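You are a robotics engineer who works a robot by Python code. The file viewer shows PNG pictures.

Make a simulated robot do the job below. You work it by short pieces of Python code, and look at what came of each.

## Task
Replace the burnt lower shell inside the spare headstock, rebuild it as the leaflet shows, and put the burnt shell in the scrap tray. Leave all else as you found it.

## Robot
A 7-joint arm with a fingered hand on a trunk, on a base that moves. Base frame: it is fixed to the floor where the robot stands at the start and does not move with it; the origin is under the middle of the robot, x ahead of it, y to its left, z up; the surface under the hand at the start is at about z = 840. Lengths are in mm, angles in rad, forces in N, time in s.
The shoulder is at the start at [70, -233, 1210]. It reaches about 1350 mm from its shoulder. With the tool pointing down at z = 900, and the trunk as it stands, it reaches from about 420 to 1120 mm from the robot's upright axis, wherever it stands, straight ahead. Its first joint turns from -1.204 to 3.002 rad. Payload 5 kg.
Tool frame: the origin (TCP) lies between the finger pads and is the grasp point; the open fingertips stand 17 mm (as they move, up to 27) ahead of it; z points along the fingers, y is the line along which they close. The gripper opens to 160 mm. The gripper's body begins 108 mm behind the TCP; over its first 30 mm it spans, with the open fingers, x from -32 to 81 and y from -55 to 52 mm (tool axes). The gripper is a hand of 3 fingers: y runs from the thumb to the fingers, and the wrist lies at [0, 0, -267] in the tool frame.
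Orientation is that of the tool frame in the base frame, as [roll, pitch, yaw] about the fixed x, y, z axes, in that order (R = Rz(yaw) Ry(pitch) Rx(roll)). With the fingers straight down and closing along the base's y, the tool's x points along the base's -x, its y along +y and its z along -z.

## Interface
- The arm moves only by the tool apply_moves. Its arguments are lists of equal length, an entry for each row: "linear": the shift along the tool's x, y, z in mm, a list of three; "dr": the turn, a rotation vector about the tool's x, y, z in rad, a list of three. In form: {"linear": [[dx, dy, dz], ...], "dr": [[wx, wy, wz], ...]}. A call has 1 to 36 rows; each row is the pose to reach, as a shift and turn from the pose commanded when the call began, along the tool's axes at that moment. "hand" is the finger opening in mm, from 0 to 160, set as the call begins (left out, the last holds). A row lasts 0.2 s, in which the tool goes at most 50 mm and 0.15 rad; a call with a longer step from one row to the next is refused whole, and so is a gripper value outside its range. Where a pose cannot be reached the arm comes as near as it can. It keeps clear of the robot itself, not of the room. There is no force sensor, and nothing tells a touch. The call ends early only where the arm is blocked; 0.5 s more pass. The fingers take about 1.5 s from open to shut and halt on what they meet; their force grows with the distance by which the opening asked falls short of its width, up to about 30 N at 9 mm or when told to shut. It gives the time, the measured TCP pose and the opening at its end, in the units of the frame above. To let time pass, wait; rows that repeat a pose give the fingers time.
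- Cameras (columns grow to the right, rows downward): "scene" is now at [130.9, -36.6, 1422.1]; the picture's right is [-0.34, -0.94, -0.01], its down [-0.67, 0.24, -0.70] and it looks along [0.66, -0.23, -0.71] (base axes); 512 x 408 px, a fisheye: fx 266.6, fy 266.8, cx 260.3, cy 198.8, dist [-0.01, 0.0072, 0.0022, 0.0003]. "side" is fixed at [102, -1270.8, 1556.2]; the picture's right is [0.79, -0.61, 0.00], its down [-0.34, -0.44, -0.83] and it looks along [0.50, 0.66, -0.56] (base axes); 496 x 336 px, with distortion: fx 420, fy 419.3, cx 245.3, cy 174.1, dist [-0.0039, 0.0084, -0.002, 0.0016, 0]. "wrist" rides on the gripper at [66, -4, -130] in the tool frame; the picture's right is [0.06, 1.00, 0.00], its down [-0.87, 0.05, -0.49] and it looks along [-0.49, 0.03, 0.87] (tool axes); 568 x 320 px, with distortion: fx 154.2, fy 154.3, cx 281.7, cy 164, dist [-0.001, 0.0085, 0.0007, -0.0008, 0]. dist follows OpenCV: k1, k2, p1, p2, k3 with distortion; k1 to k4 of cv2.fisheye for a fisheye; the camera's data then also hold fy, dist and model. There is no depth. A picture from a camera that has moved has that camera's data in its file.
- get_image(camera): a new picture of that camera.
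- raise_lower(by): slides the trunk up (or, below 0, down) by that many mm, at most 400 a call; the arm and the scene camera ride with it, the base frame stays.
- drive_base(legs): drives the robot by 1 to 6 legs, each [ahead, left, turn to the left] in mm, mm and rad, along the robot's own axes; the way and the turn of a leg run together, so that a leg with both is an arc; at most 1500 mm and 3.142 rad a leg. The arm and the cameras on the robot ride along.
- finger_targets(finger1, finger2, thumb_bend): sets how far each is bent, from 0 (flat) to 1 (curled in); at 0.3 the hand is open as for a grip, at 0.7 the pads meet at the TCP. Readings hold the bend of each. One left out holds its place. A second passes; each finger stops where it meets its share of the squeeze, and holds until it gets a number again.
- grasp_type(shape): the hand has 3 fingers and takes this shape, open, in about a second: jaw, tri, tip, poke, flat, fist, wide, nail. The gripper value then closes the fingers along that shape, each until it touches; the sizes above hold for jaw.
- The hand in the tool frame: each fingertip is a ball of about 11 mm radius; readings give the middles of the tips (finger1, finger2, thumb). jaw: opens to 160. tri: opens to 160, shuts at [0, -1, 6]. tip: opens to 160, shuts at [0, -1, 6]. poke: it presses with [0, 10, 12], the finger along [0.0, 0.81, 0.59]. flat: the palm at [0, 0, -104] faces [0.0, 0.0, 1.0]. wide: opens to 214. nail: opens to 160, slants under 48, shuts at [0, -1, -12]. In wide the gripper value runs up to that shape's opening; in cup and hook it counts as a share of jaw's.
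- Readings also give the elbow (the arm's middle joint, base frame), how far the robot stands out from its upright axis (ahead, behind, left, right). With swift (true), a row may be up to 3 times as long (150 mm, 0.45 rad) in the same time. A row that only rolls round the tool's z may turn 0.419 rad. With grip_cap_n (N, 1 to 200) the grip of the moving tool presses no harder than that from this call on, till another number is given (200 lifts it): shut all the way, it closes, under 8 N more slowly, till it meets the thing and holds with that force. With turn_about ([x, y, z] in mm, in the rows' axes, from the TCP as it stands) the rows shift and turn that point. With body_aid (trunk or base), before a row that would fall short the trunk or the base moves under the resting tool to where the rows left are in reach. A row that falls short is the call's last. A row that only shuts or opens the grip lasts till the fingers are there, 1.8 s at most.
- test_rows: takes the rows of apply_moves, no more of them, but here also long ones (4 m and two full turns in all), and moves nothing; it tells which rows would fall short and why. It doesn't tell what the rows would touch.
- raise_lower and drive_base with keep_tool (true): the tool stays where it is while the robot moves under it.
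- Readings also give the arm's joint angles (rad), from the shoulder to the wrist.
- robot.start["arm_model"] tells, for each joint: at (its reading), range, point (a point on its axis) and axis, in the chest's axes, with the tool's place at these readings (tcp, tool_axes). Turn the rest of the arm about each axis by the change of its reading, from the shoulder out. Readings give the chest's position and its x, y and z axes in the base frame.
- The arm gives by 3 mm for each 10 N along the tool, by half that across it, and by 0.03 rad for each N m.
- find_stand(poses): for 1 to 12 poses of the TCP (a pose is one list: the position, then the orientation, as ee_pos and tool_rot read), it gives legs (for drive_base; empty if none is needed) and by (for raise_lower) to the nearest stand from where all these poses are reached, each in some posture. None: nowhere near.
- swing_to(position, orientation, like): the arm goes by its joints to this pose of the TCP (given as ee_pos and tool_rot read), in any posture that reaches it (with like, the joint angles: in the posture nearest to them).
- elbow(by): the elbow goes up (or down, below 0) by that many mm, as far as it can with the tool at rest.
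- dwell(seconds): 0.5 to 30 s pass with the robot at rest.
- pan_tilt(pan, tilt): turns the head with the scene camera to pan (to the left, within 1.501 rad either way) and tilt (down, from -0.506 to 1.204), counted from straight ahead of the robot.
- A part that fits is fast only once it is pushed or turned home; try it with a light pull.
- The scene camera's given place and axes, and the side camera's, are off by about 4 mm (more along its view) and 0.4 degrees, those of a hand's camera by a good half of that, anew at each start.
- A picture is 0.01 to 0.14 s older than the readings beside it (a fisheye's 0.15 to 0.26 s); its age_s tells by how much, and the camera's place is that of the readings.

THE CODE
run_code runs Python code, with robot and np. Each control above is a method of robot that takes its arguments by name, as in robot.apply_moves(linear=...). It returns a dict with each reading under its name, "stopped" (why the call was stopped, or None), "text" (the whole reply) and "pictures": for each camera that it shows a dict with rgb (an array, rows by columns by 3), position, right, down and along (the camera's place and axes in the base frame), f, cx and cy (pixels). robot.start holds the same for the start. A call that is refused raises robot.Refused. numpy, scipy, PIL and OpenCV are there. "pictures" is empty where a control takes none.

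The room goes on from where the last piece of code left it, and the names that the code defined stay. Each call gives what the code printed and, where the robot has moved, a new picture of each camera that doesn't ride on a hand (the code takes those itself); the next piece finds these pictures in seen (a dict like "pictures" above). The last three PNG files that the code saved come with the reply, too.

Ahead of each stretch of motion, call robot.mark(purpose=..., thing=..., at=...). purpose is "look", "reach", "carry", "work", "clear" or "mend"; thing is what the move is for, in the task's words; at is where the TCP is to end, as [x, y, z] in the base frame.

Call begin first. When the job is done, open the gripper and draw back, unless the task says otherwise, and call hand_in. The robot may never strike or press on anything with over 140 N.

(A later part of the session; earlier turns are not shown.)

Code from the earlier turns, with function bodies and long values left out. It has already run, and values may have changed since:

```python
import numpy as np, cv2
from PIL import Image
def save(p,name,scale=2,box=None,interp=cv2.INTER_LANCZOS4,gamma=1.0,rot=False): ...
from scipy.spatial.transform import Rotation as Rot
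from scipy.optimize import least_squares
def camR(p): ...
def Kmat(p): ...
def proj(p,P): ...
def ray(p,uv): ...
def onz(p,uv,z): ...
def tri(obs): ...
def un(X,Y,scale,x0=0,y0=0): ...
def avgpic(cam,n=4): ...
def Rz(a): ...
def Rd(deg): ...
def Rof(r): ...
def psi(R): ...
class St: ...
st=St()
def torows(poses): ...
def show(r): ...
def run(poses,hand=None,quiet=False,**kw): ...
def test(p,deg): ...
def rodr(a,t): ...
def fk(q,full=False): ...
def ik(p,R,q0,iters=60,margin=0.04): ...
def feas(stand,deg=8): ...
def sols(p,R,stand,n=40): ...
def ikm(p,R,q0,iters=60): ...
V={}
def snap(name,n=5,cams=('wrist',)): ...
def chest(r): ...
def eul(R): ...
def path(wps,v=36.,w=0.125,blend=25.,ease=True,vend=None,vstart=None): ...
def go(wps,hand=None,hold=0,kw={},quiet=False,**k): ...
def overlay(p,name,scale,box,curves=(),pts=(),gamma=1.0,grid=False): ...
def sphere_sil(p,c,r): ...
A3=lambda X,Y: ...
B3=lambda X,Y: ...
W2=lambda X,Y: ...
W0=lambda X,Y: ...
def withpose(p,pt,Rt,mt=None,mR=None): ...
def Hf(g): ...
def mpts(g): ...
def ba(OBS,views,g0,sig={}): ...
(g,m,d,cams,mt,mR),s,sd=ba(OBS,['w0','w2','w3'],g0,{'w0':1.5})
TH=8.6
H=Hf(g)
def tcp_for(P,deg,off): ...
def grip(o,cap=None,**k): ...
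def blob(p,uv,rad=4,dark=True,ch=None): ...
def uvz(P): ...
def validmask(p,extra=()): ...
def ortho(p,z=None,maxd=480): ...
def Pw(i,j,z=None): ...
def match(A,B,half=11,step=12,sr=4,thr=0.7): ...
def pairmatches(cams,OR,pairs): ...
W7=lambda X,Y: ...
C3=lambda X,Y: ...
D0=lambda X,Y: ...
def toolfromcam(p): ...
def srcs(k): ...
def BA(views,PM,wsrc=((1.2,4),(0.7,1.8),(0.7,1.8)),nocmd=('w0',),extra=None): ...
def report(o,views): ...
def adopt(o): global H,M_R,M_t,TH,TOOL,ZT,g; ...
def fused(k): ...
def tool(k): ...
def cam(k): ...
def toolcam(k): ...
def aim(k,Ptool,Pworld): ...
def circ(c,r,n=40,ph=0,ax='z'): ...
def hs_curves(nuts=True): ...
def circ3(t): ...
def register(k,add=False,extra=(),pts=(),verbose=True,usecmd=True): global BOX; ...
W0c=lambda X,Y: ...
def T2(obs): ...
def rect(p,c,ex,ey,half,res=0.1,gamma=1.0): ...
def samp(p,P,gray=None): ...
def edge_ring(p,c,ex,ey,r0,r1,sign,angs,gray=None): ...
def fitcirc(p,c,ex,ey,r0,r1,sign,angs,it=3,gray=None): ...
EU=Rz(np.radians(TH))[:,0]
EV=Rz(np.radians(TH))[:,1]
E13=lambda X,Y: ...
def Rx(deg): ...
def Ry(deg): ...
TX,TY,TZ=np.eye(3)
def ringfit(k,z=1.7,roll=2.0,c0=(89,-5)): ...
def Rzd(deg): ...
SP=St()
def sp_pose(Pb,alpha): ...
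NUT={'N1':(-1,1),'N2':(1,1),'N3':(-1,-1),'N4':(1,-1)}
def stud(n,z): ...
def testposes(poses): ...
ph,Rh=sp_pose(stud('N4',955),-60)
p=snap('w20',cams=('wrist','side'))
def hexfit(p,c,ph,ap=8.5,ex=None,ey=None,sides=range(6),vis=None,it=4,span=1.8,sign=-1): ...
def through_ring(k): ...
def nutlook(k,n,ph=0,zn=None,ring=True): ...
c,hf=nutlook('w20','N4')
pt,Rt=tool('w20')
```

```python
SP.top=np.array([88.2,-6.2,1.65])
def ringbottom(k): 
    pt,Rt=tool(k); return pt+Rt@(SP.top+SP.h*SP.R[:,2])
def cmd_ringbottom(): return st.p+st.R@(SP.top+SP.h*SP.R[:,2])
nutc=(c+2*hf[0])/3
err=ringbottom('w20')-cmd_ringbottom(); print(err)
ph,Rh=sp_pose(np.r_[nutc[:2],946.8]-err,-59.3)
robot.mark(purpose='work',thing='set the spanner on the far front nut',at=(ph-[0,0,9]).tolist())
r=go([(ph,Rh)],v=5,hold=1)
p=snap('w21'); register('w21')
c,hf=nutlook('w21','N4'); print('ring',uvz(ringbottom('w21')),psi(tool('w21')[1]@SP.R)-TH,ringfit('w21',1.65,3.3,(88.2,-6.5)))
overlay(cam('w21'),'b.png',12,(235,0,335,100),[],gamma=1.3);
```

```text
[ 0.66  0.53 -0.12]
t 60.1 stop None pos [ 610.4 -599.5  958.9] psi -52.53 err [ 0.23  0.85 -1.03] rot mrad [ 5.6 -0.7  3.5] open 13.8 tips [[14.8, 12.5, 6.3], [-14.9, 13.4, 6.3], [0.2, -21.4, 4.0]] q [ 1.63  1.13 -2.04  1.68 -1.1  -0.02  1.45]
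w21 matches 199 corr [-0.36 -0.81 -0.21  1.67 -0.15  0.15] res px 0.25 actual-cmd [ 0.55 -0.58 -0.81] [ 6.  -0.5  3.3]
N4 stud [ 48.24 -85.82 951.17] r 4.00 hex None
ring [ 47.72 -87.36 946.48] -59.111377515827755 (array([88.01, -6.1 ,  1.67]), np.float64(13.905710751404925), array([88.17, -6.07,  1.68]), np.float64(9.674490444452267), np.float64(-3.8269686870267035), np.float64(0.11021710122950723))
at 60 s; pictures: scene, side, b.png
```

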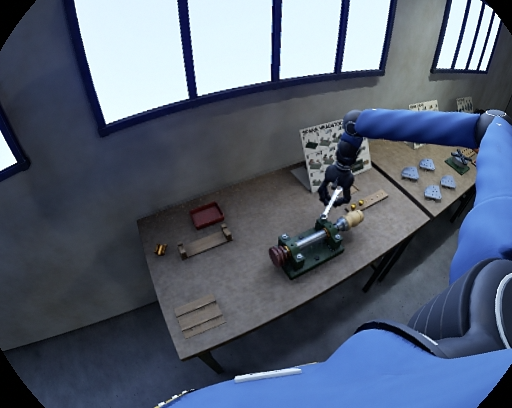

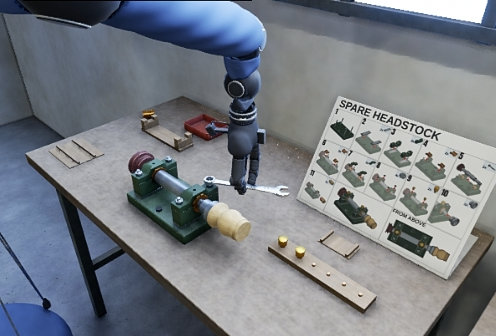

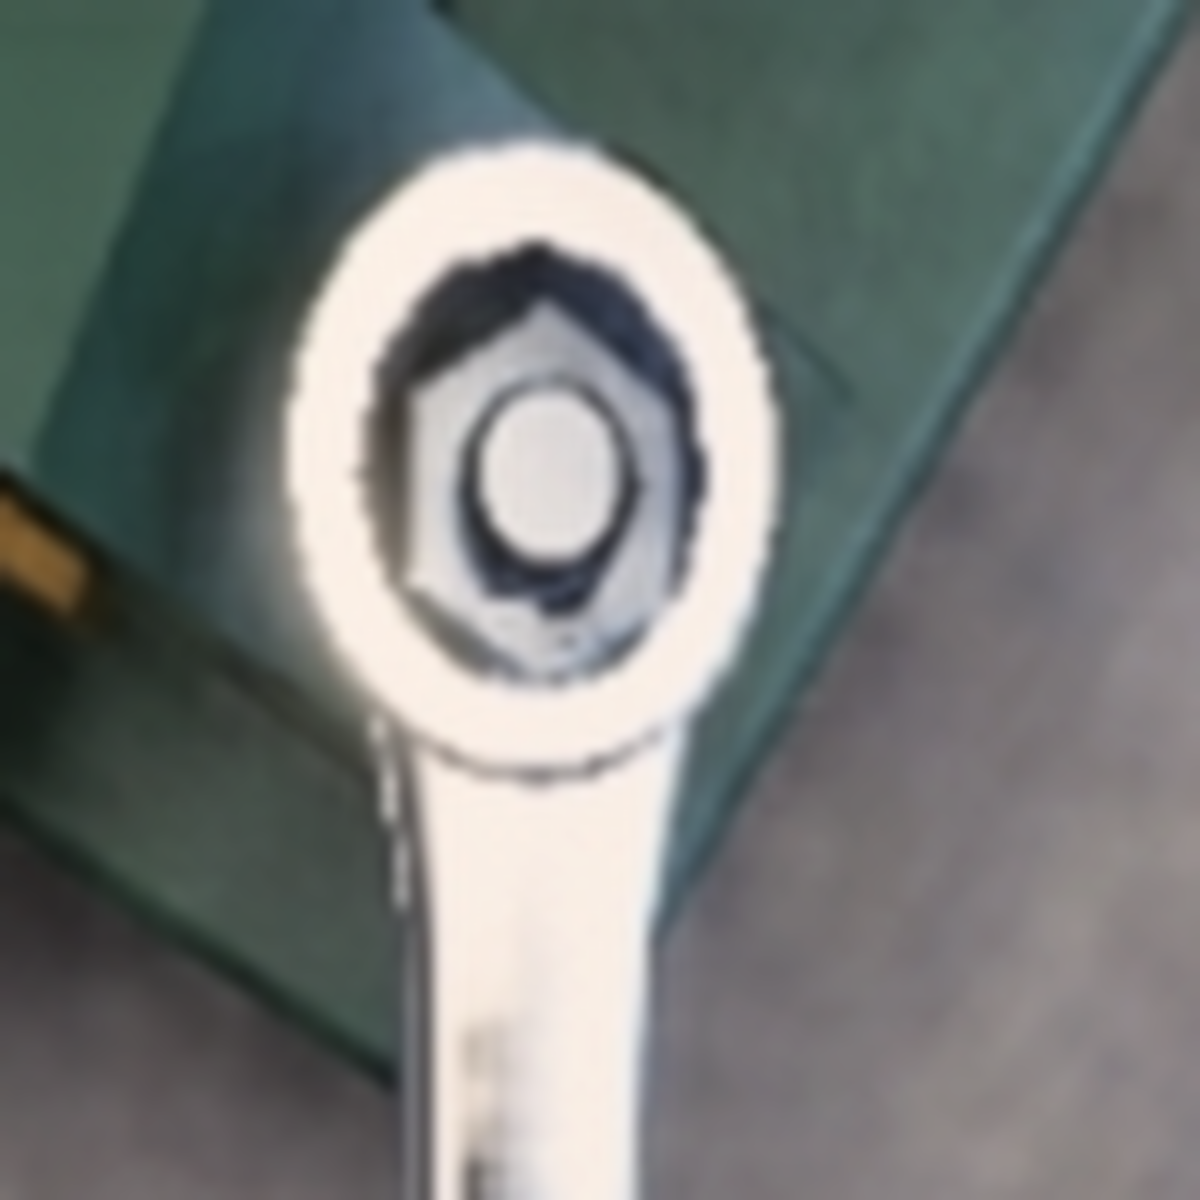

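```python
def ringstep(k,target,alpha=None,gain=1.0,**kw):
    d=np.asarray(target)-ringbottom(k); d[:2]*=gain
    a=psi(st.R@SP.R)-TH if alpha is None else alpha
    ph,Rh=sp_pose(cmd_ringbottom()+d,a)
    return go([(ph,Rh)],**({'v':4,'hold':1}|kw))
r=ringstep('w21',np.r_[c[:2],945.3],gain=0.8)
p=snap('w22'); register('w22')
c,hf=nutlook('w22','N4'); print('ring',uvz(ringbottom('w22')),psi(tool('w22')[1]@SP.R)-TH,ringfit('w22',1.65,3.3,(88.2,-6.5)))
overlay(cam('w22'),'b.png',12,(235,0,335,100),[],gamma=1.3);
```

```text
t 61.0 stop None pos [ 611.6 -599.5  959.4] psi -52.53 err [ 1.19 -0.43  0.65] rot mrad [ 5.6 -0.7  3.5] open 13.8 tips [[14.8, 12.5, 6.3], [-14.9, 13.4, 6.3], [0.2, -21.4, 4.0]] q [ 1.63  1.13 -2.04  1.68 -1.1  -0.02  1.45]
w22 matches 196 corr [-0.16 -0.9  -0.51  0.76  0.18  0.84] res px 0.25 actual-cmd [ 1.08 -1.28 -0.28] [6.8 0.1 3.5]
N4 stud [ 48.21 -85.96 951.17] r 4.01 hex None
ring [ 48.54 -86.9  945.92] -59.098157663846436 (array([88.02, -6.1 ,  1.67]), np.float64(13.899936633313663), array([88.16, -6.13,  1.67]), np.float64(9.66196809962932), np.float64(-3.534375136773613), np.float64(0.11162177782150123))
at 61 s; pictures: scene, side, b.png
```

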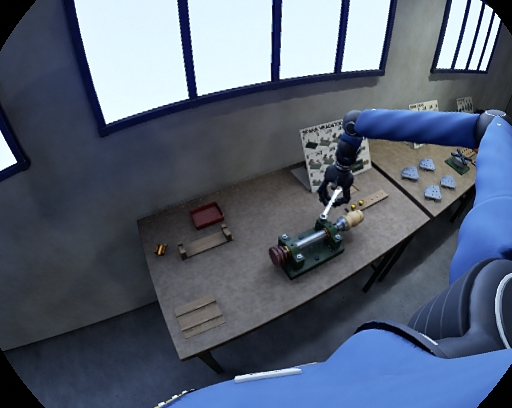

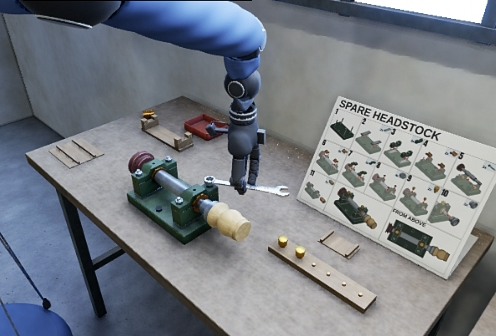

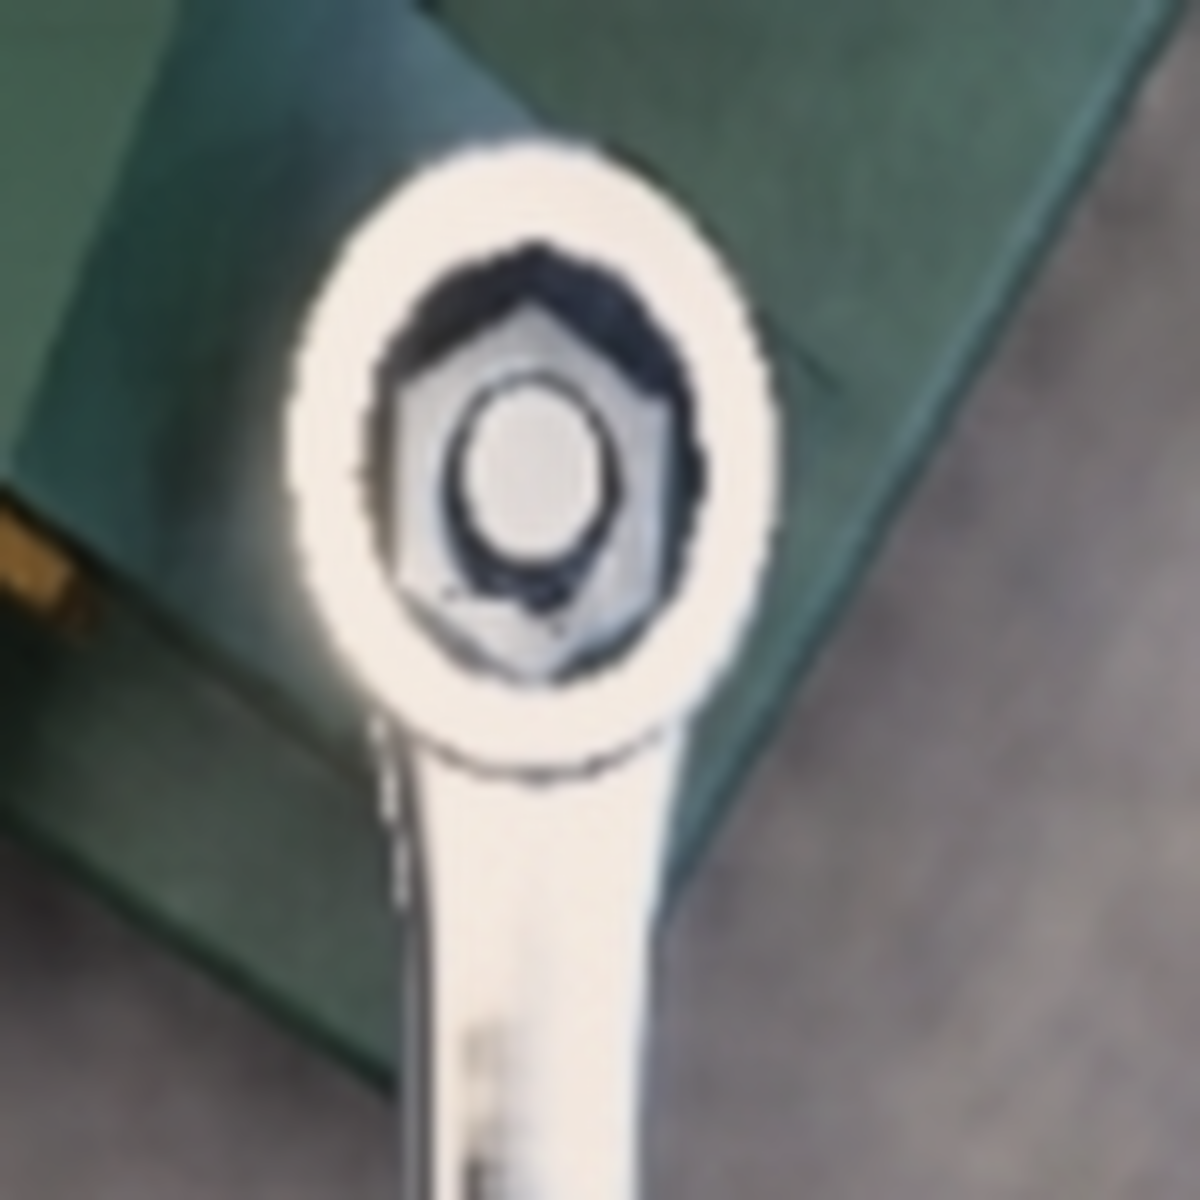

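```python
r=ringstep('w22',np.r_[c[:2],941.0],gain=0.8,v=2.5)
p=snap('w23',cams=('wrist','side')); register('w23')
c3,hf=nutlook('w23','N4'); print('ring',uvz(ringbottom('w23')),psi(tool('w23')[1]@SP.R)-TH,ringfit('w23',1.65,3.3,(88.2,-6.5)))
overlay(cam('w23'),'b.png',12,(235,0,335,100),[],gamma=1.3);
save(V['w23_side'],'c.png',9,(150,140,310,260),gamma=0.9)
```

```text
t 62.3 stop None pos [ 610.6 -599.   952.9] psi -52.53 err [ 0.57 -0.63 -0.93] rot mrad [ 5.6 -0.7  3.5] open 13.8 tips [[14.8, 12.5, 6.3], [-14.9, 13.4, 6.3], [0.2, -21.4, 4.0]] q [ 1.62  1.13 -2.04  1.68 -1.09 -0.02  1.46]
w23 matches 191 corr [ 0.14  0.09  0.1   1.93 -0.22  1.04] res px 0.23 actual-cmd [ 0.36 -0.72 -0.55] [ 6.8 -1.   3.7]
N4 stud [ 48.04 -85.98 951.17] r 3.99 hex None
ring [ 47.65 -85.49 940.67] -59.091321699568255 (array([87.98, -6.  ,  1.68]), np.float64(13.940809668401643), array([88.67, -5.88,  1.69]), np.float64(9.321776387204713), np.float64(-0.24437887105717376), np.float64(0.23087449840733637))
at 63 s; pictures: scene, side, b.png, c.png
```

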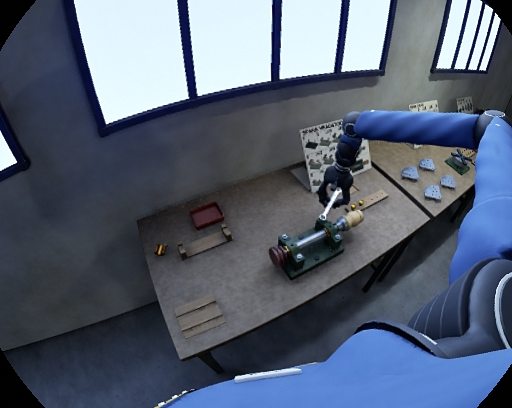

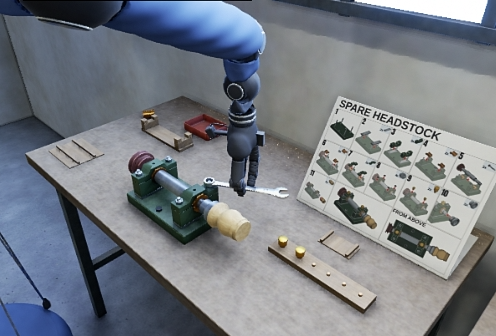

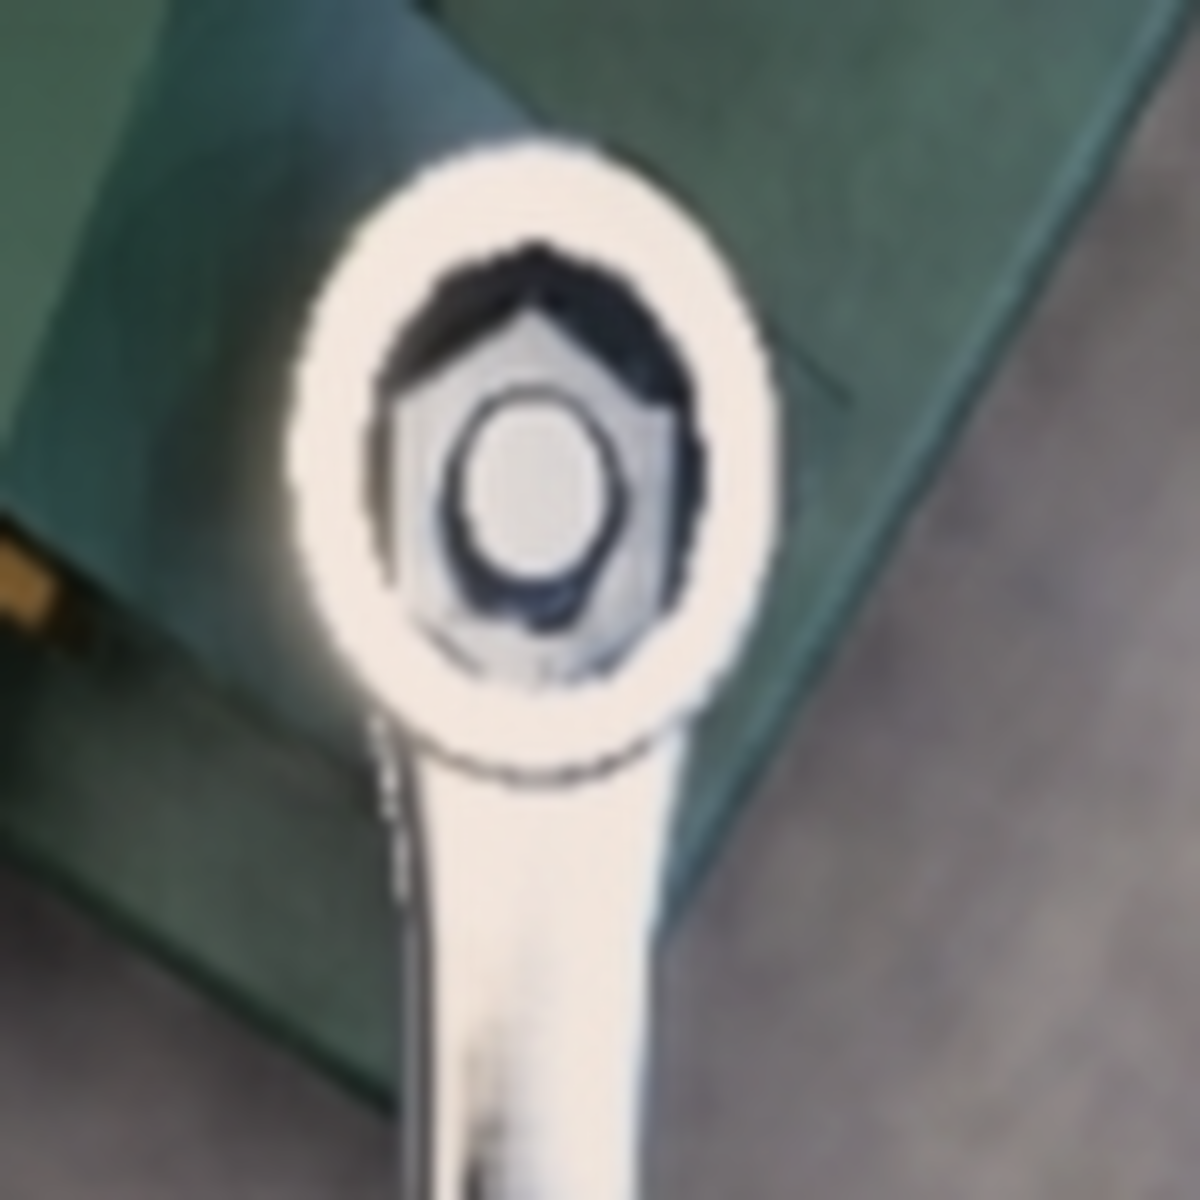

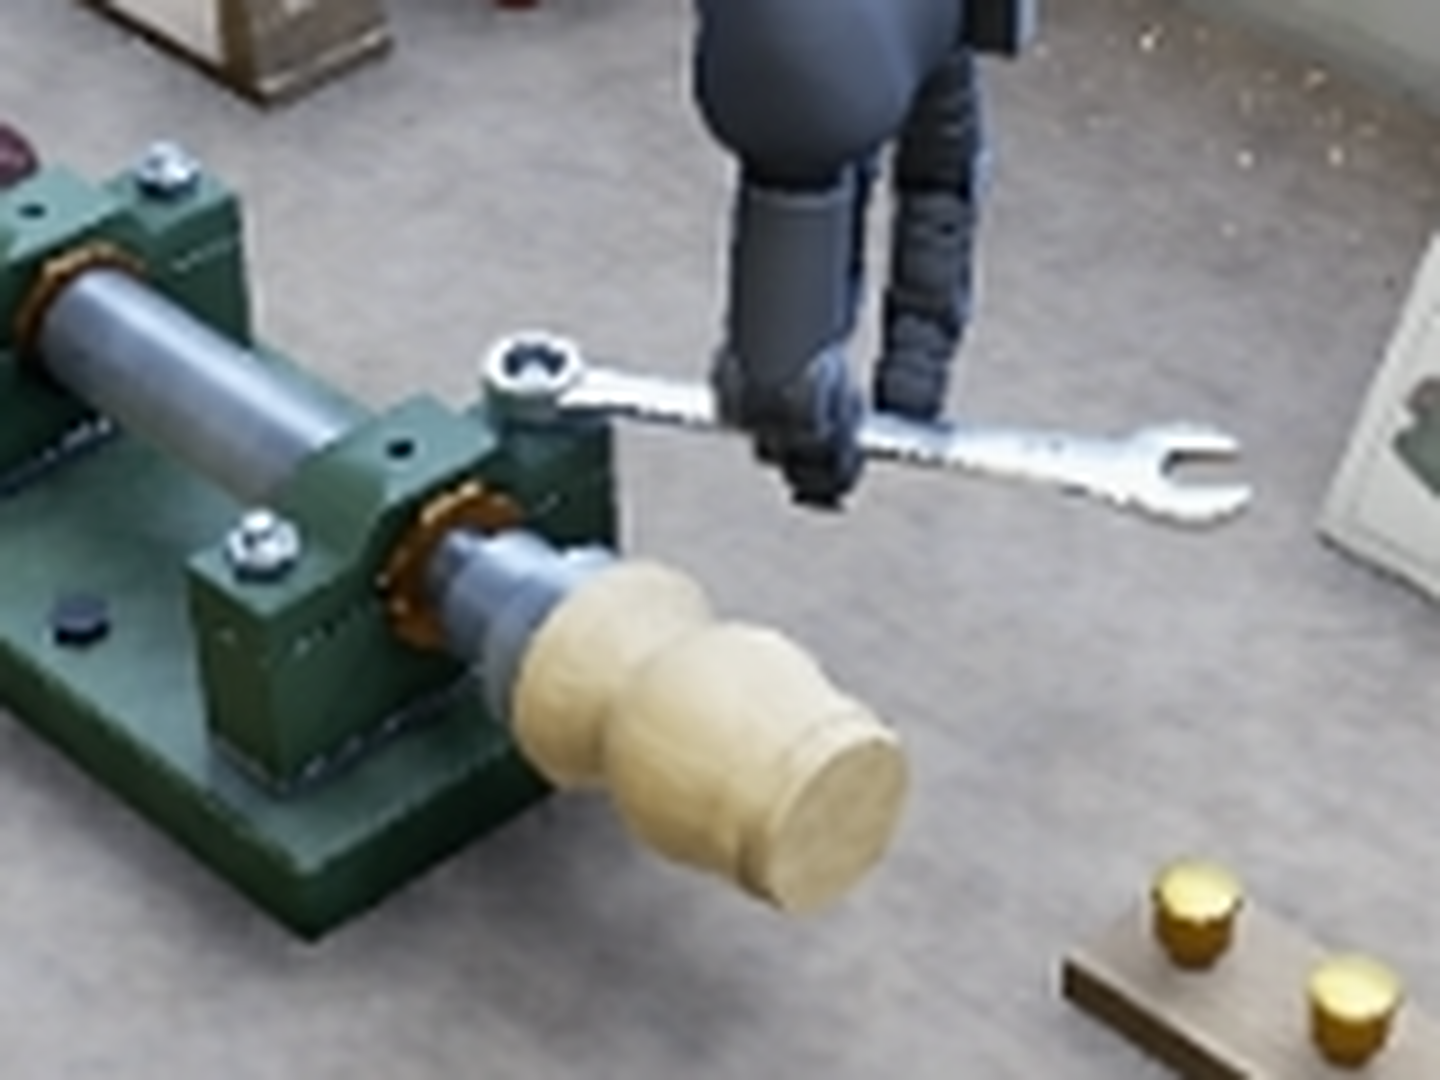

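```python
STUD={'N4':H(48.1,-85.8,0)[:2]}
def sp_arc(xy,z0,z1,a0,a1,step=6.,ease=True):
    n=max(1,int(np.ceil(abs(a1-a0)/step)))
    s=np.array(([0.3,0.6] if ease else [])+[1.]*n+([0.5] if ease else [])); s=np.cumsum(s)/s.sum()
    return [sp_pose(np.r_[xy,z0+(z1-z0)*t],a0+(a1-a0)*t) for t in s]
xy=STUD['N4']; a0=psi(st.R@SP.R)-TH
robot.mark(purpose='work',thing='loosen the far front nut',at=sp_pose(np.r_[xy,938.3],a0+15)[0].tolist())
r=run([sp_pose(np.r_[cmd_ringbottom()[:2],939.5],a0),sp_pose(np.r_[xy,938.3],a0)]+sp_arc(xy,938.3,938.3,a0,a0+15,2.5))
def spstate(k,n,ph=0,zn=None,save_=True):
    register(k,verbose=False)
    rf=ringfit(k,1.65,3.3,(88.2,-6.5)); pt,Rt=tool(k)
    c,rr,e=fitcirc(cam(k),stud(n,g['zstud']),EU,EV,2.5,5.6,-1,np.radians(np.arange(0,360,10)))
    print(k,'ring in tool',rf[0],'r %.2f'%rf[1],'| ring bottom',uvz(ringbottom(k)),'stud',uvz(c),'r %.2f'%rr,'alpha tool %.1f cmd %.1f'%(psi(Rt@SP.R)-TH,psi(V[k]['cmd'][1]@SP.R)-TH),'lag',tool(k)[0]-V[k]['cmd'][0])
    return c
p=snap('w24',cams=('wrist',)); spstate('w24','N4')
overlay(cam('w24'),'b.png',12,(235,0,335,100),[],gamma=1.3);
save(p,'a.png',5,(205,0,365,275),gamma=1.2)
```

```text
t 65.6 stop None pos [ 625.1 -581.9  951.6] psi -37.92 err [-0.78  0.2   0.3 ] rot mrad [ 5.4  2.1 -3.3] open 13.7 tips [[14.8, 12.5, 6.3], [-14.9, 13.4, 6.3], [0.2, -21.4, 4.0]] q [ 1.64  1.08 -2.08  1.66 -1.07  0.02  1.22]
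w24 ring in tool [88.19 -5.69  1.7 ] r 13.91 | ring bottom [ 47.8  -85.61 938.07] stud [ 48.32 -85.61 951.17] r 4.00 alpha tool -44.4 cmd -44.3 lag [-0.34 -0.01 -0.71]
at 66 s; pictures: scene, side, b.png, a.png
```

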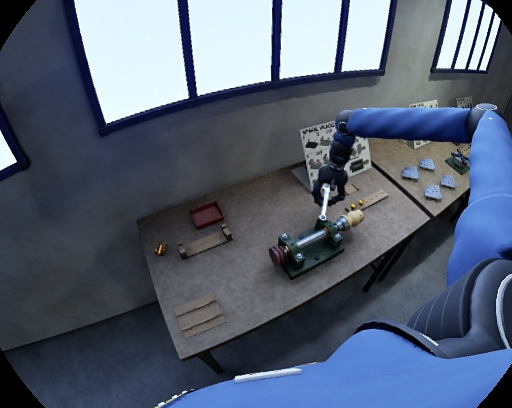

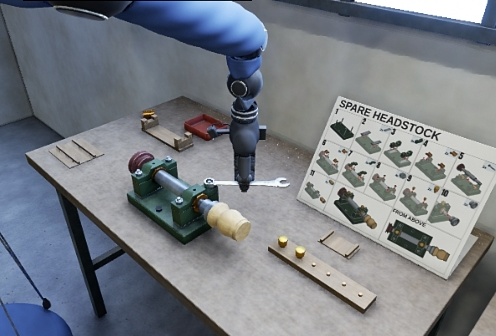

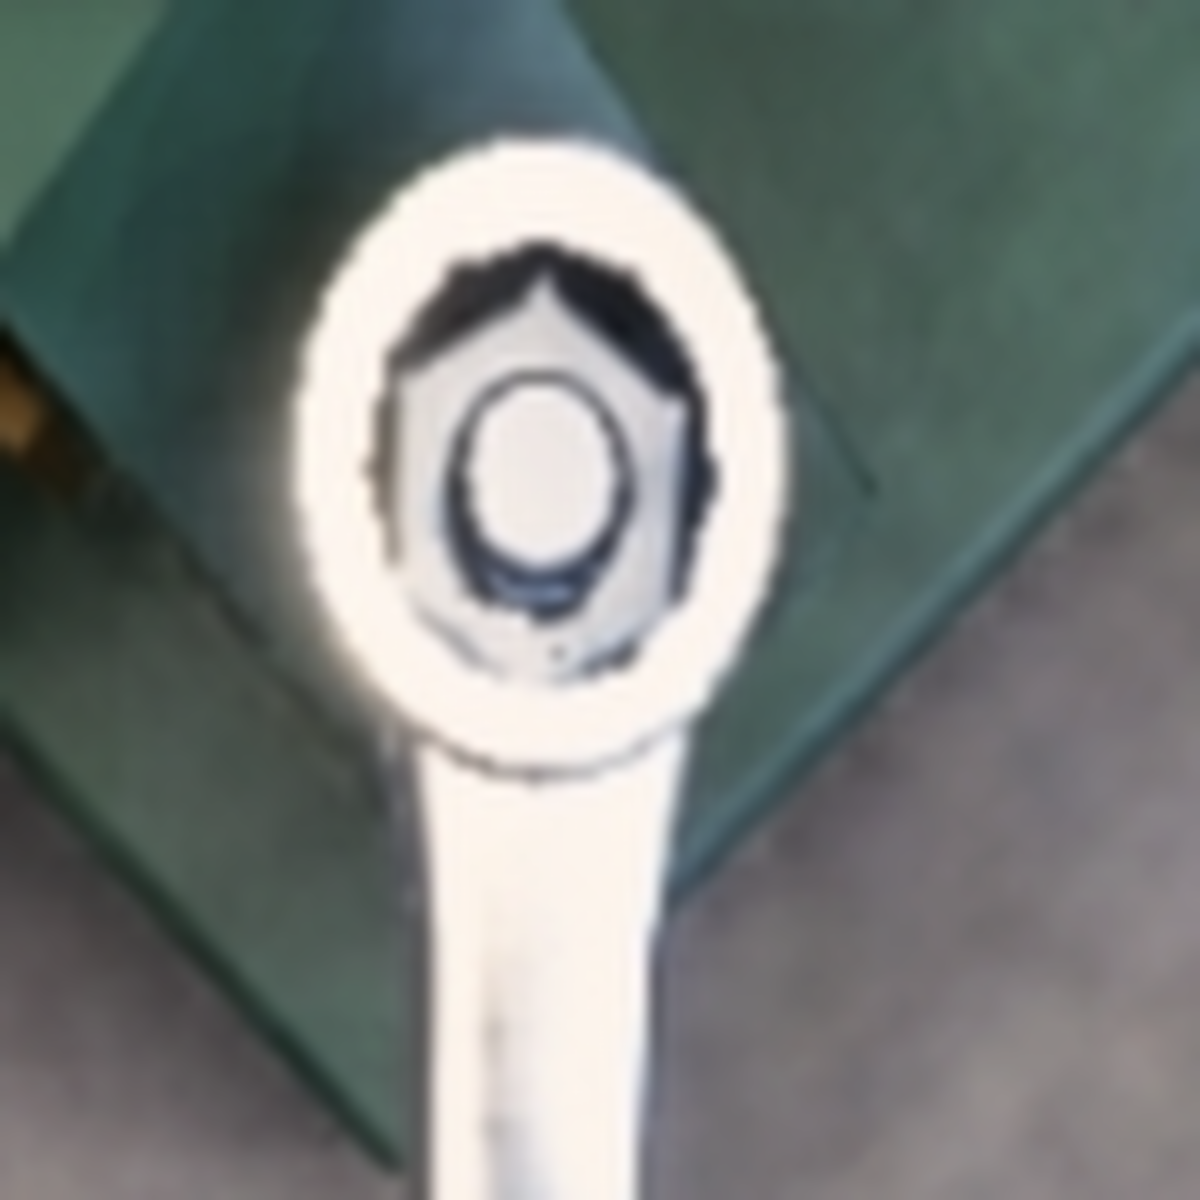

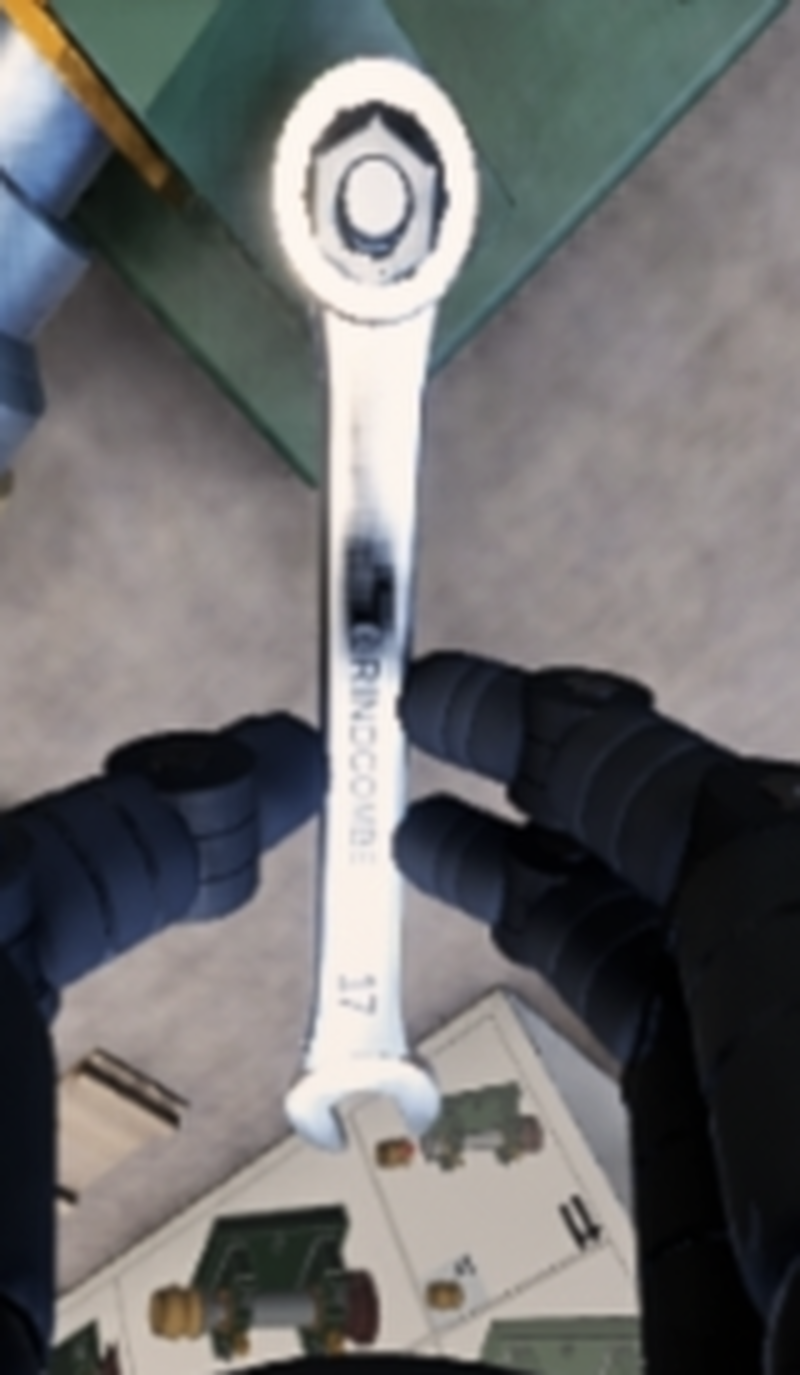

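```python
a0=psi(st.R@SP.R)-TH
robot.mark(purpose='work',thing='loosen the far front nut',at=sp_pose(np.r_[xy,938.3],75)[0].tolist())
r=run(sp_arc(xy,938.3,938.5,a0,75,7))
p=snap('w25',cams=('wrist','side')); spstate('w25','N4')
overlay(cam('w25'),'b.png',12,(235,0,335,100),[],gamma=1.3);
save(p,'a.png',2.5)
save(V['w25_side'],'c.png',12,(150,140,260,230),gamma=0.9)
```

```text
t 70.3 stop None pos [ 560.5 -445.6  951.8] psi 81.46 err [ 1.23 -0.78  0.3 ] rot mrad [ 1.8 -1.3 -2.2] open 12.9 tips [[14.8, 12.5, 6.3], [-14.9, 13.4, 6.3], [0.2, -21.4, 4.0]] q [ 1.69  0.94 -2.16  1.88 -1.11 -0.03 -0.53]
w25 ring in tool [88.16 -5.93  1.68] r 14.07 | ring bottom [ 47.53 -85.75 938.17] stud [ 47.53 -85.55 951.17] r 4.04 alpha tool 74.9 cmd 75.0 lag [-0.41 -0.05 -0.31]
at 70 s; pictures: scene, side, b.png, a.png, c.png
```

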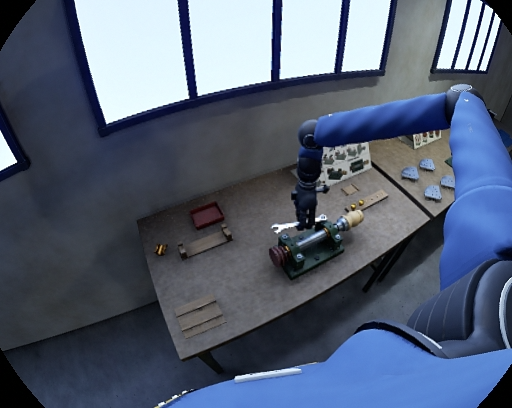

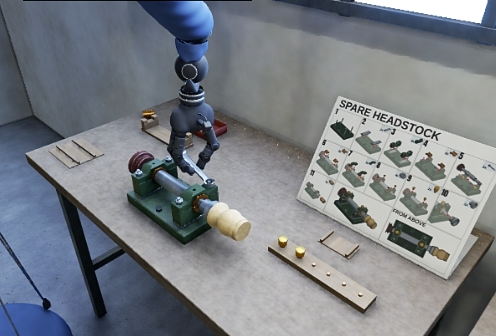

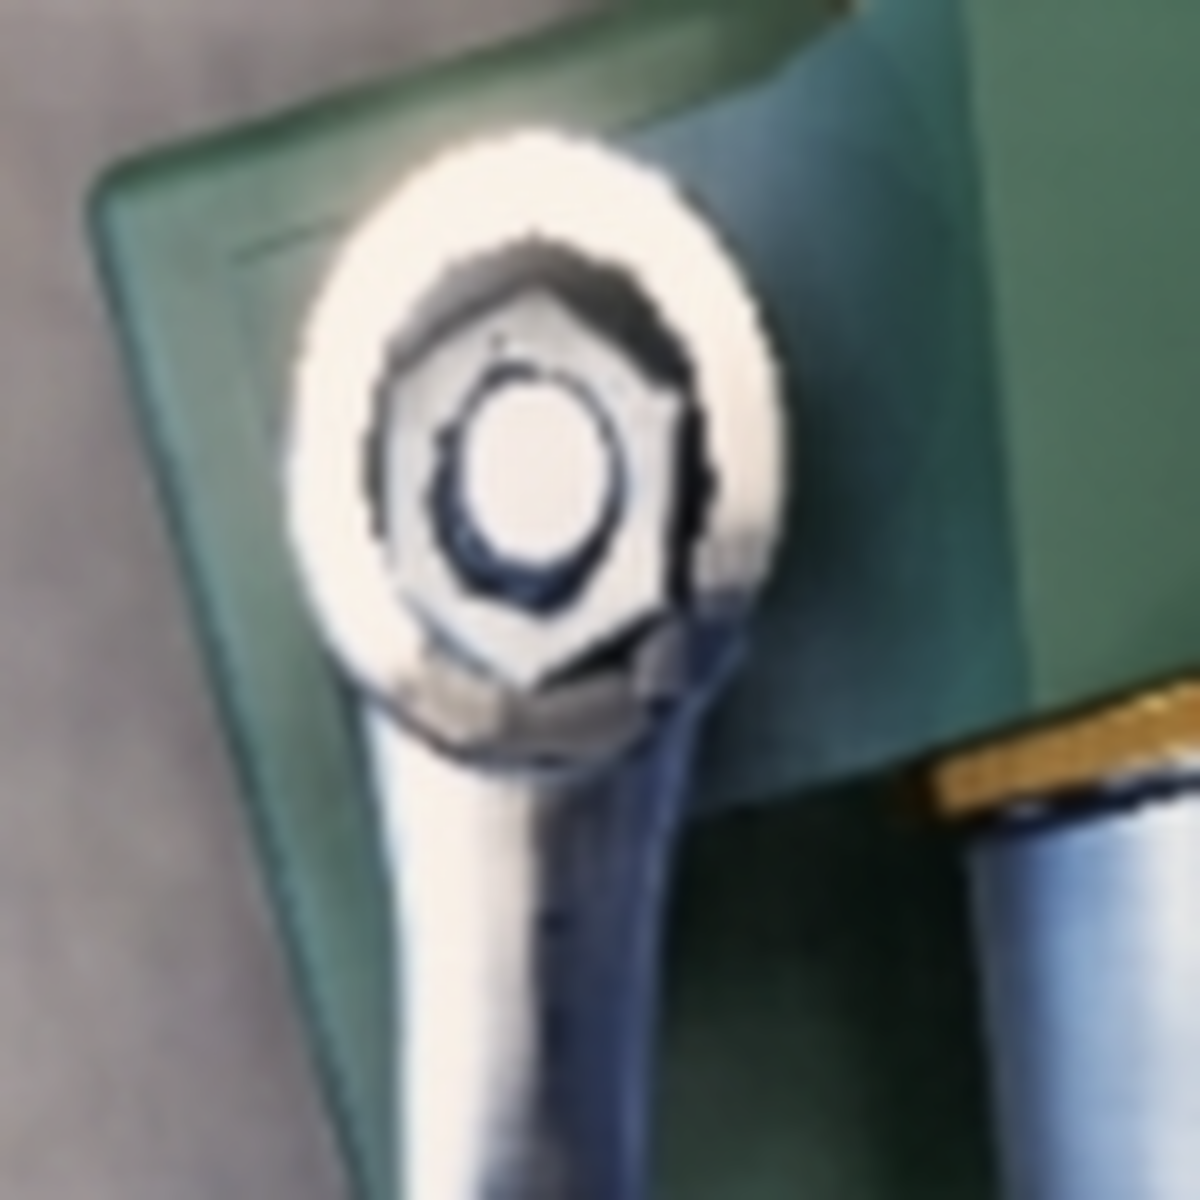

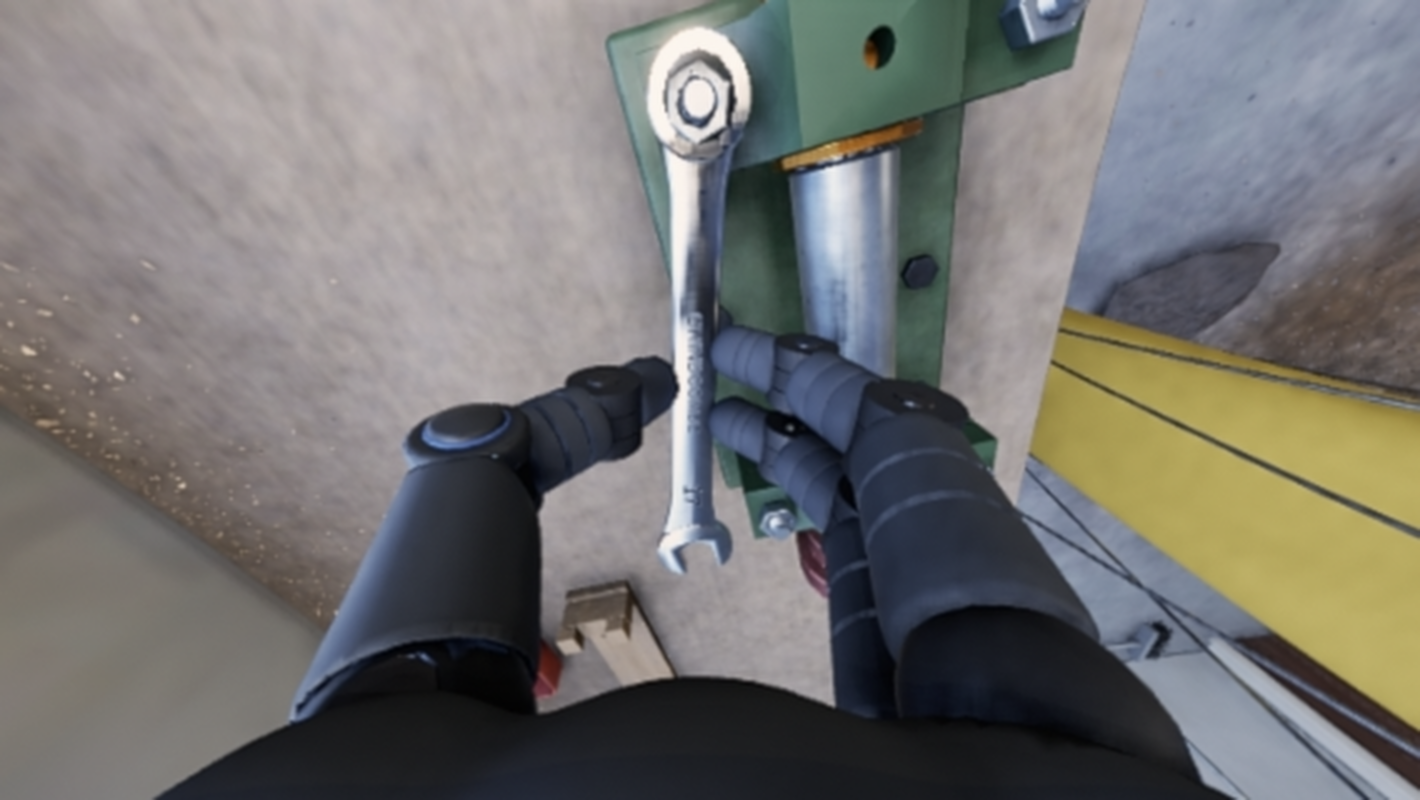

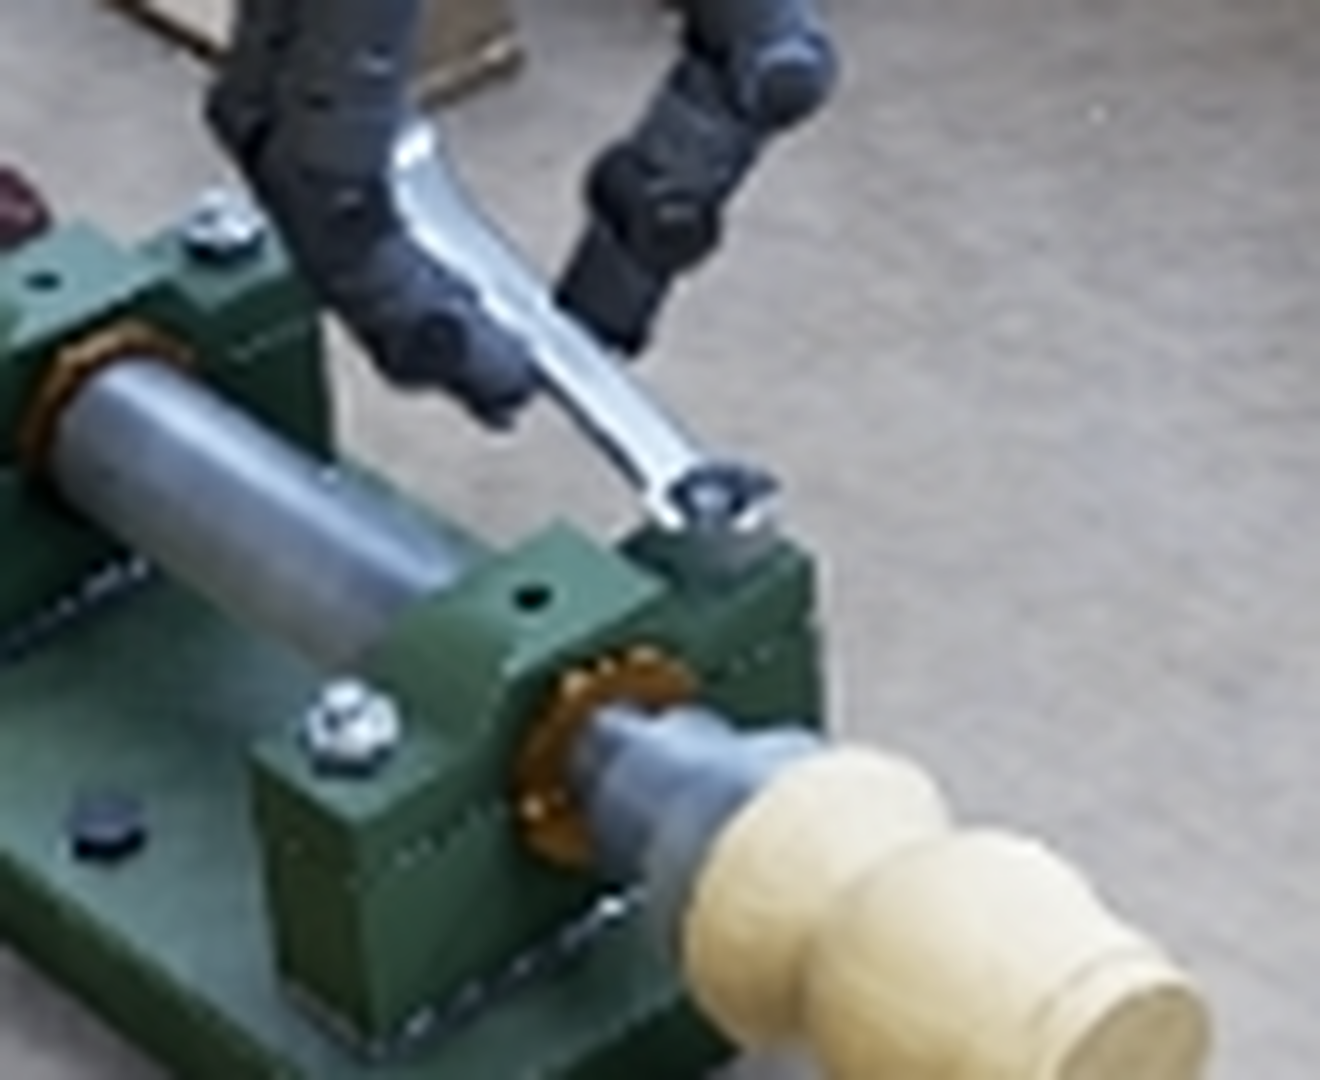

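```python
STUD['N4']=H(47.9,-85.7,0)[:2]
STUD['N2']=H(48.0,84.6,0)[:2]
robot.mark(purpose='carry',thing='spanner to the far rear nut',at=sp_pose(np.r_[STUD['N2'],947],-60)[0].tolist())
up=sp_pose(np.r_[xy,962],75)
r=go([up],v=9,vend=[1,1])
p=snap('w26',cams=('wrist','side')); register('w26')
c,hf=nutlook('w26','N4',ph=12)
overlay(cam('w26'),'b.png',12,(235,0,335,100),[],gamma=1.3);
a=cv2.resize(V['w9_side']['rgb'][170:200,195:225],None,fx=22,fy=22,interpolation=cv2.INTER_LANCZOS4)
b=cv2.resize(V['w26_side']['rgb'][170:200,195:225],None,fx=22,fy=22,interpolation=cv2.INTER_LANCZOS4)
Image.fromarray(np.hstack([a,b])).save('c.png')
```

```text
t 71.6 stop None pos [ 559.8 -445.7  974.3] psi 81.34 err [ 0.53 -0.88 -0.7 ] rot mrad [ 1.5 -3.3 -4.3] open 0.0 tips [[15.3, 7.0, 6.2], [-14.6, 6.4, 6.0], [-0.6, -10.4, 3.8]] q [ 1.72  0.96 -2.15  1.9  -1.14 -0.01 -0.52]
w26 matches 207 corr [-0.59  0.79  0.87  0.27  0.75  0.6 ] res px 0.19 actual-cmd [-0.46  0.08  0.26] [ 1.5 -0.9 -2.4]
N4 stud [ 47.86 -85.87 951.17] r 4.14 hex (array([ 48.  , -82.13, 944.51]), 'phase 25.8 ap 8.22 n 17 sd 0.40')
at 72 s; pictures: scene, side, b.png, c.png
```

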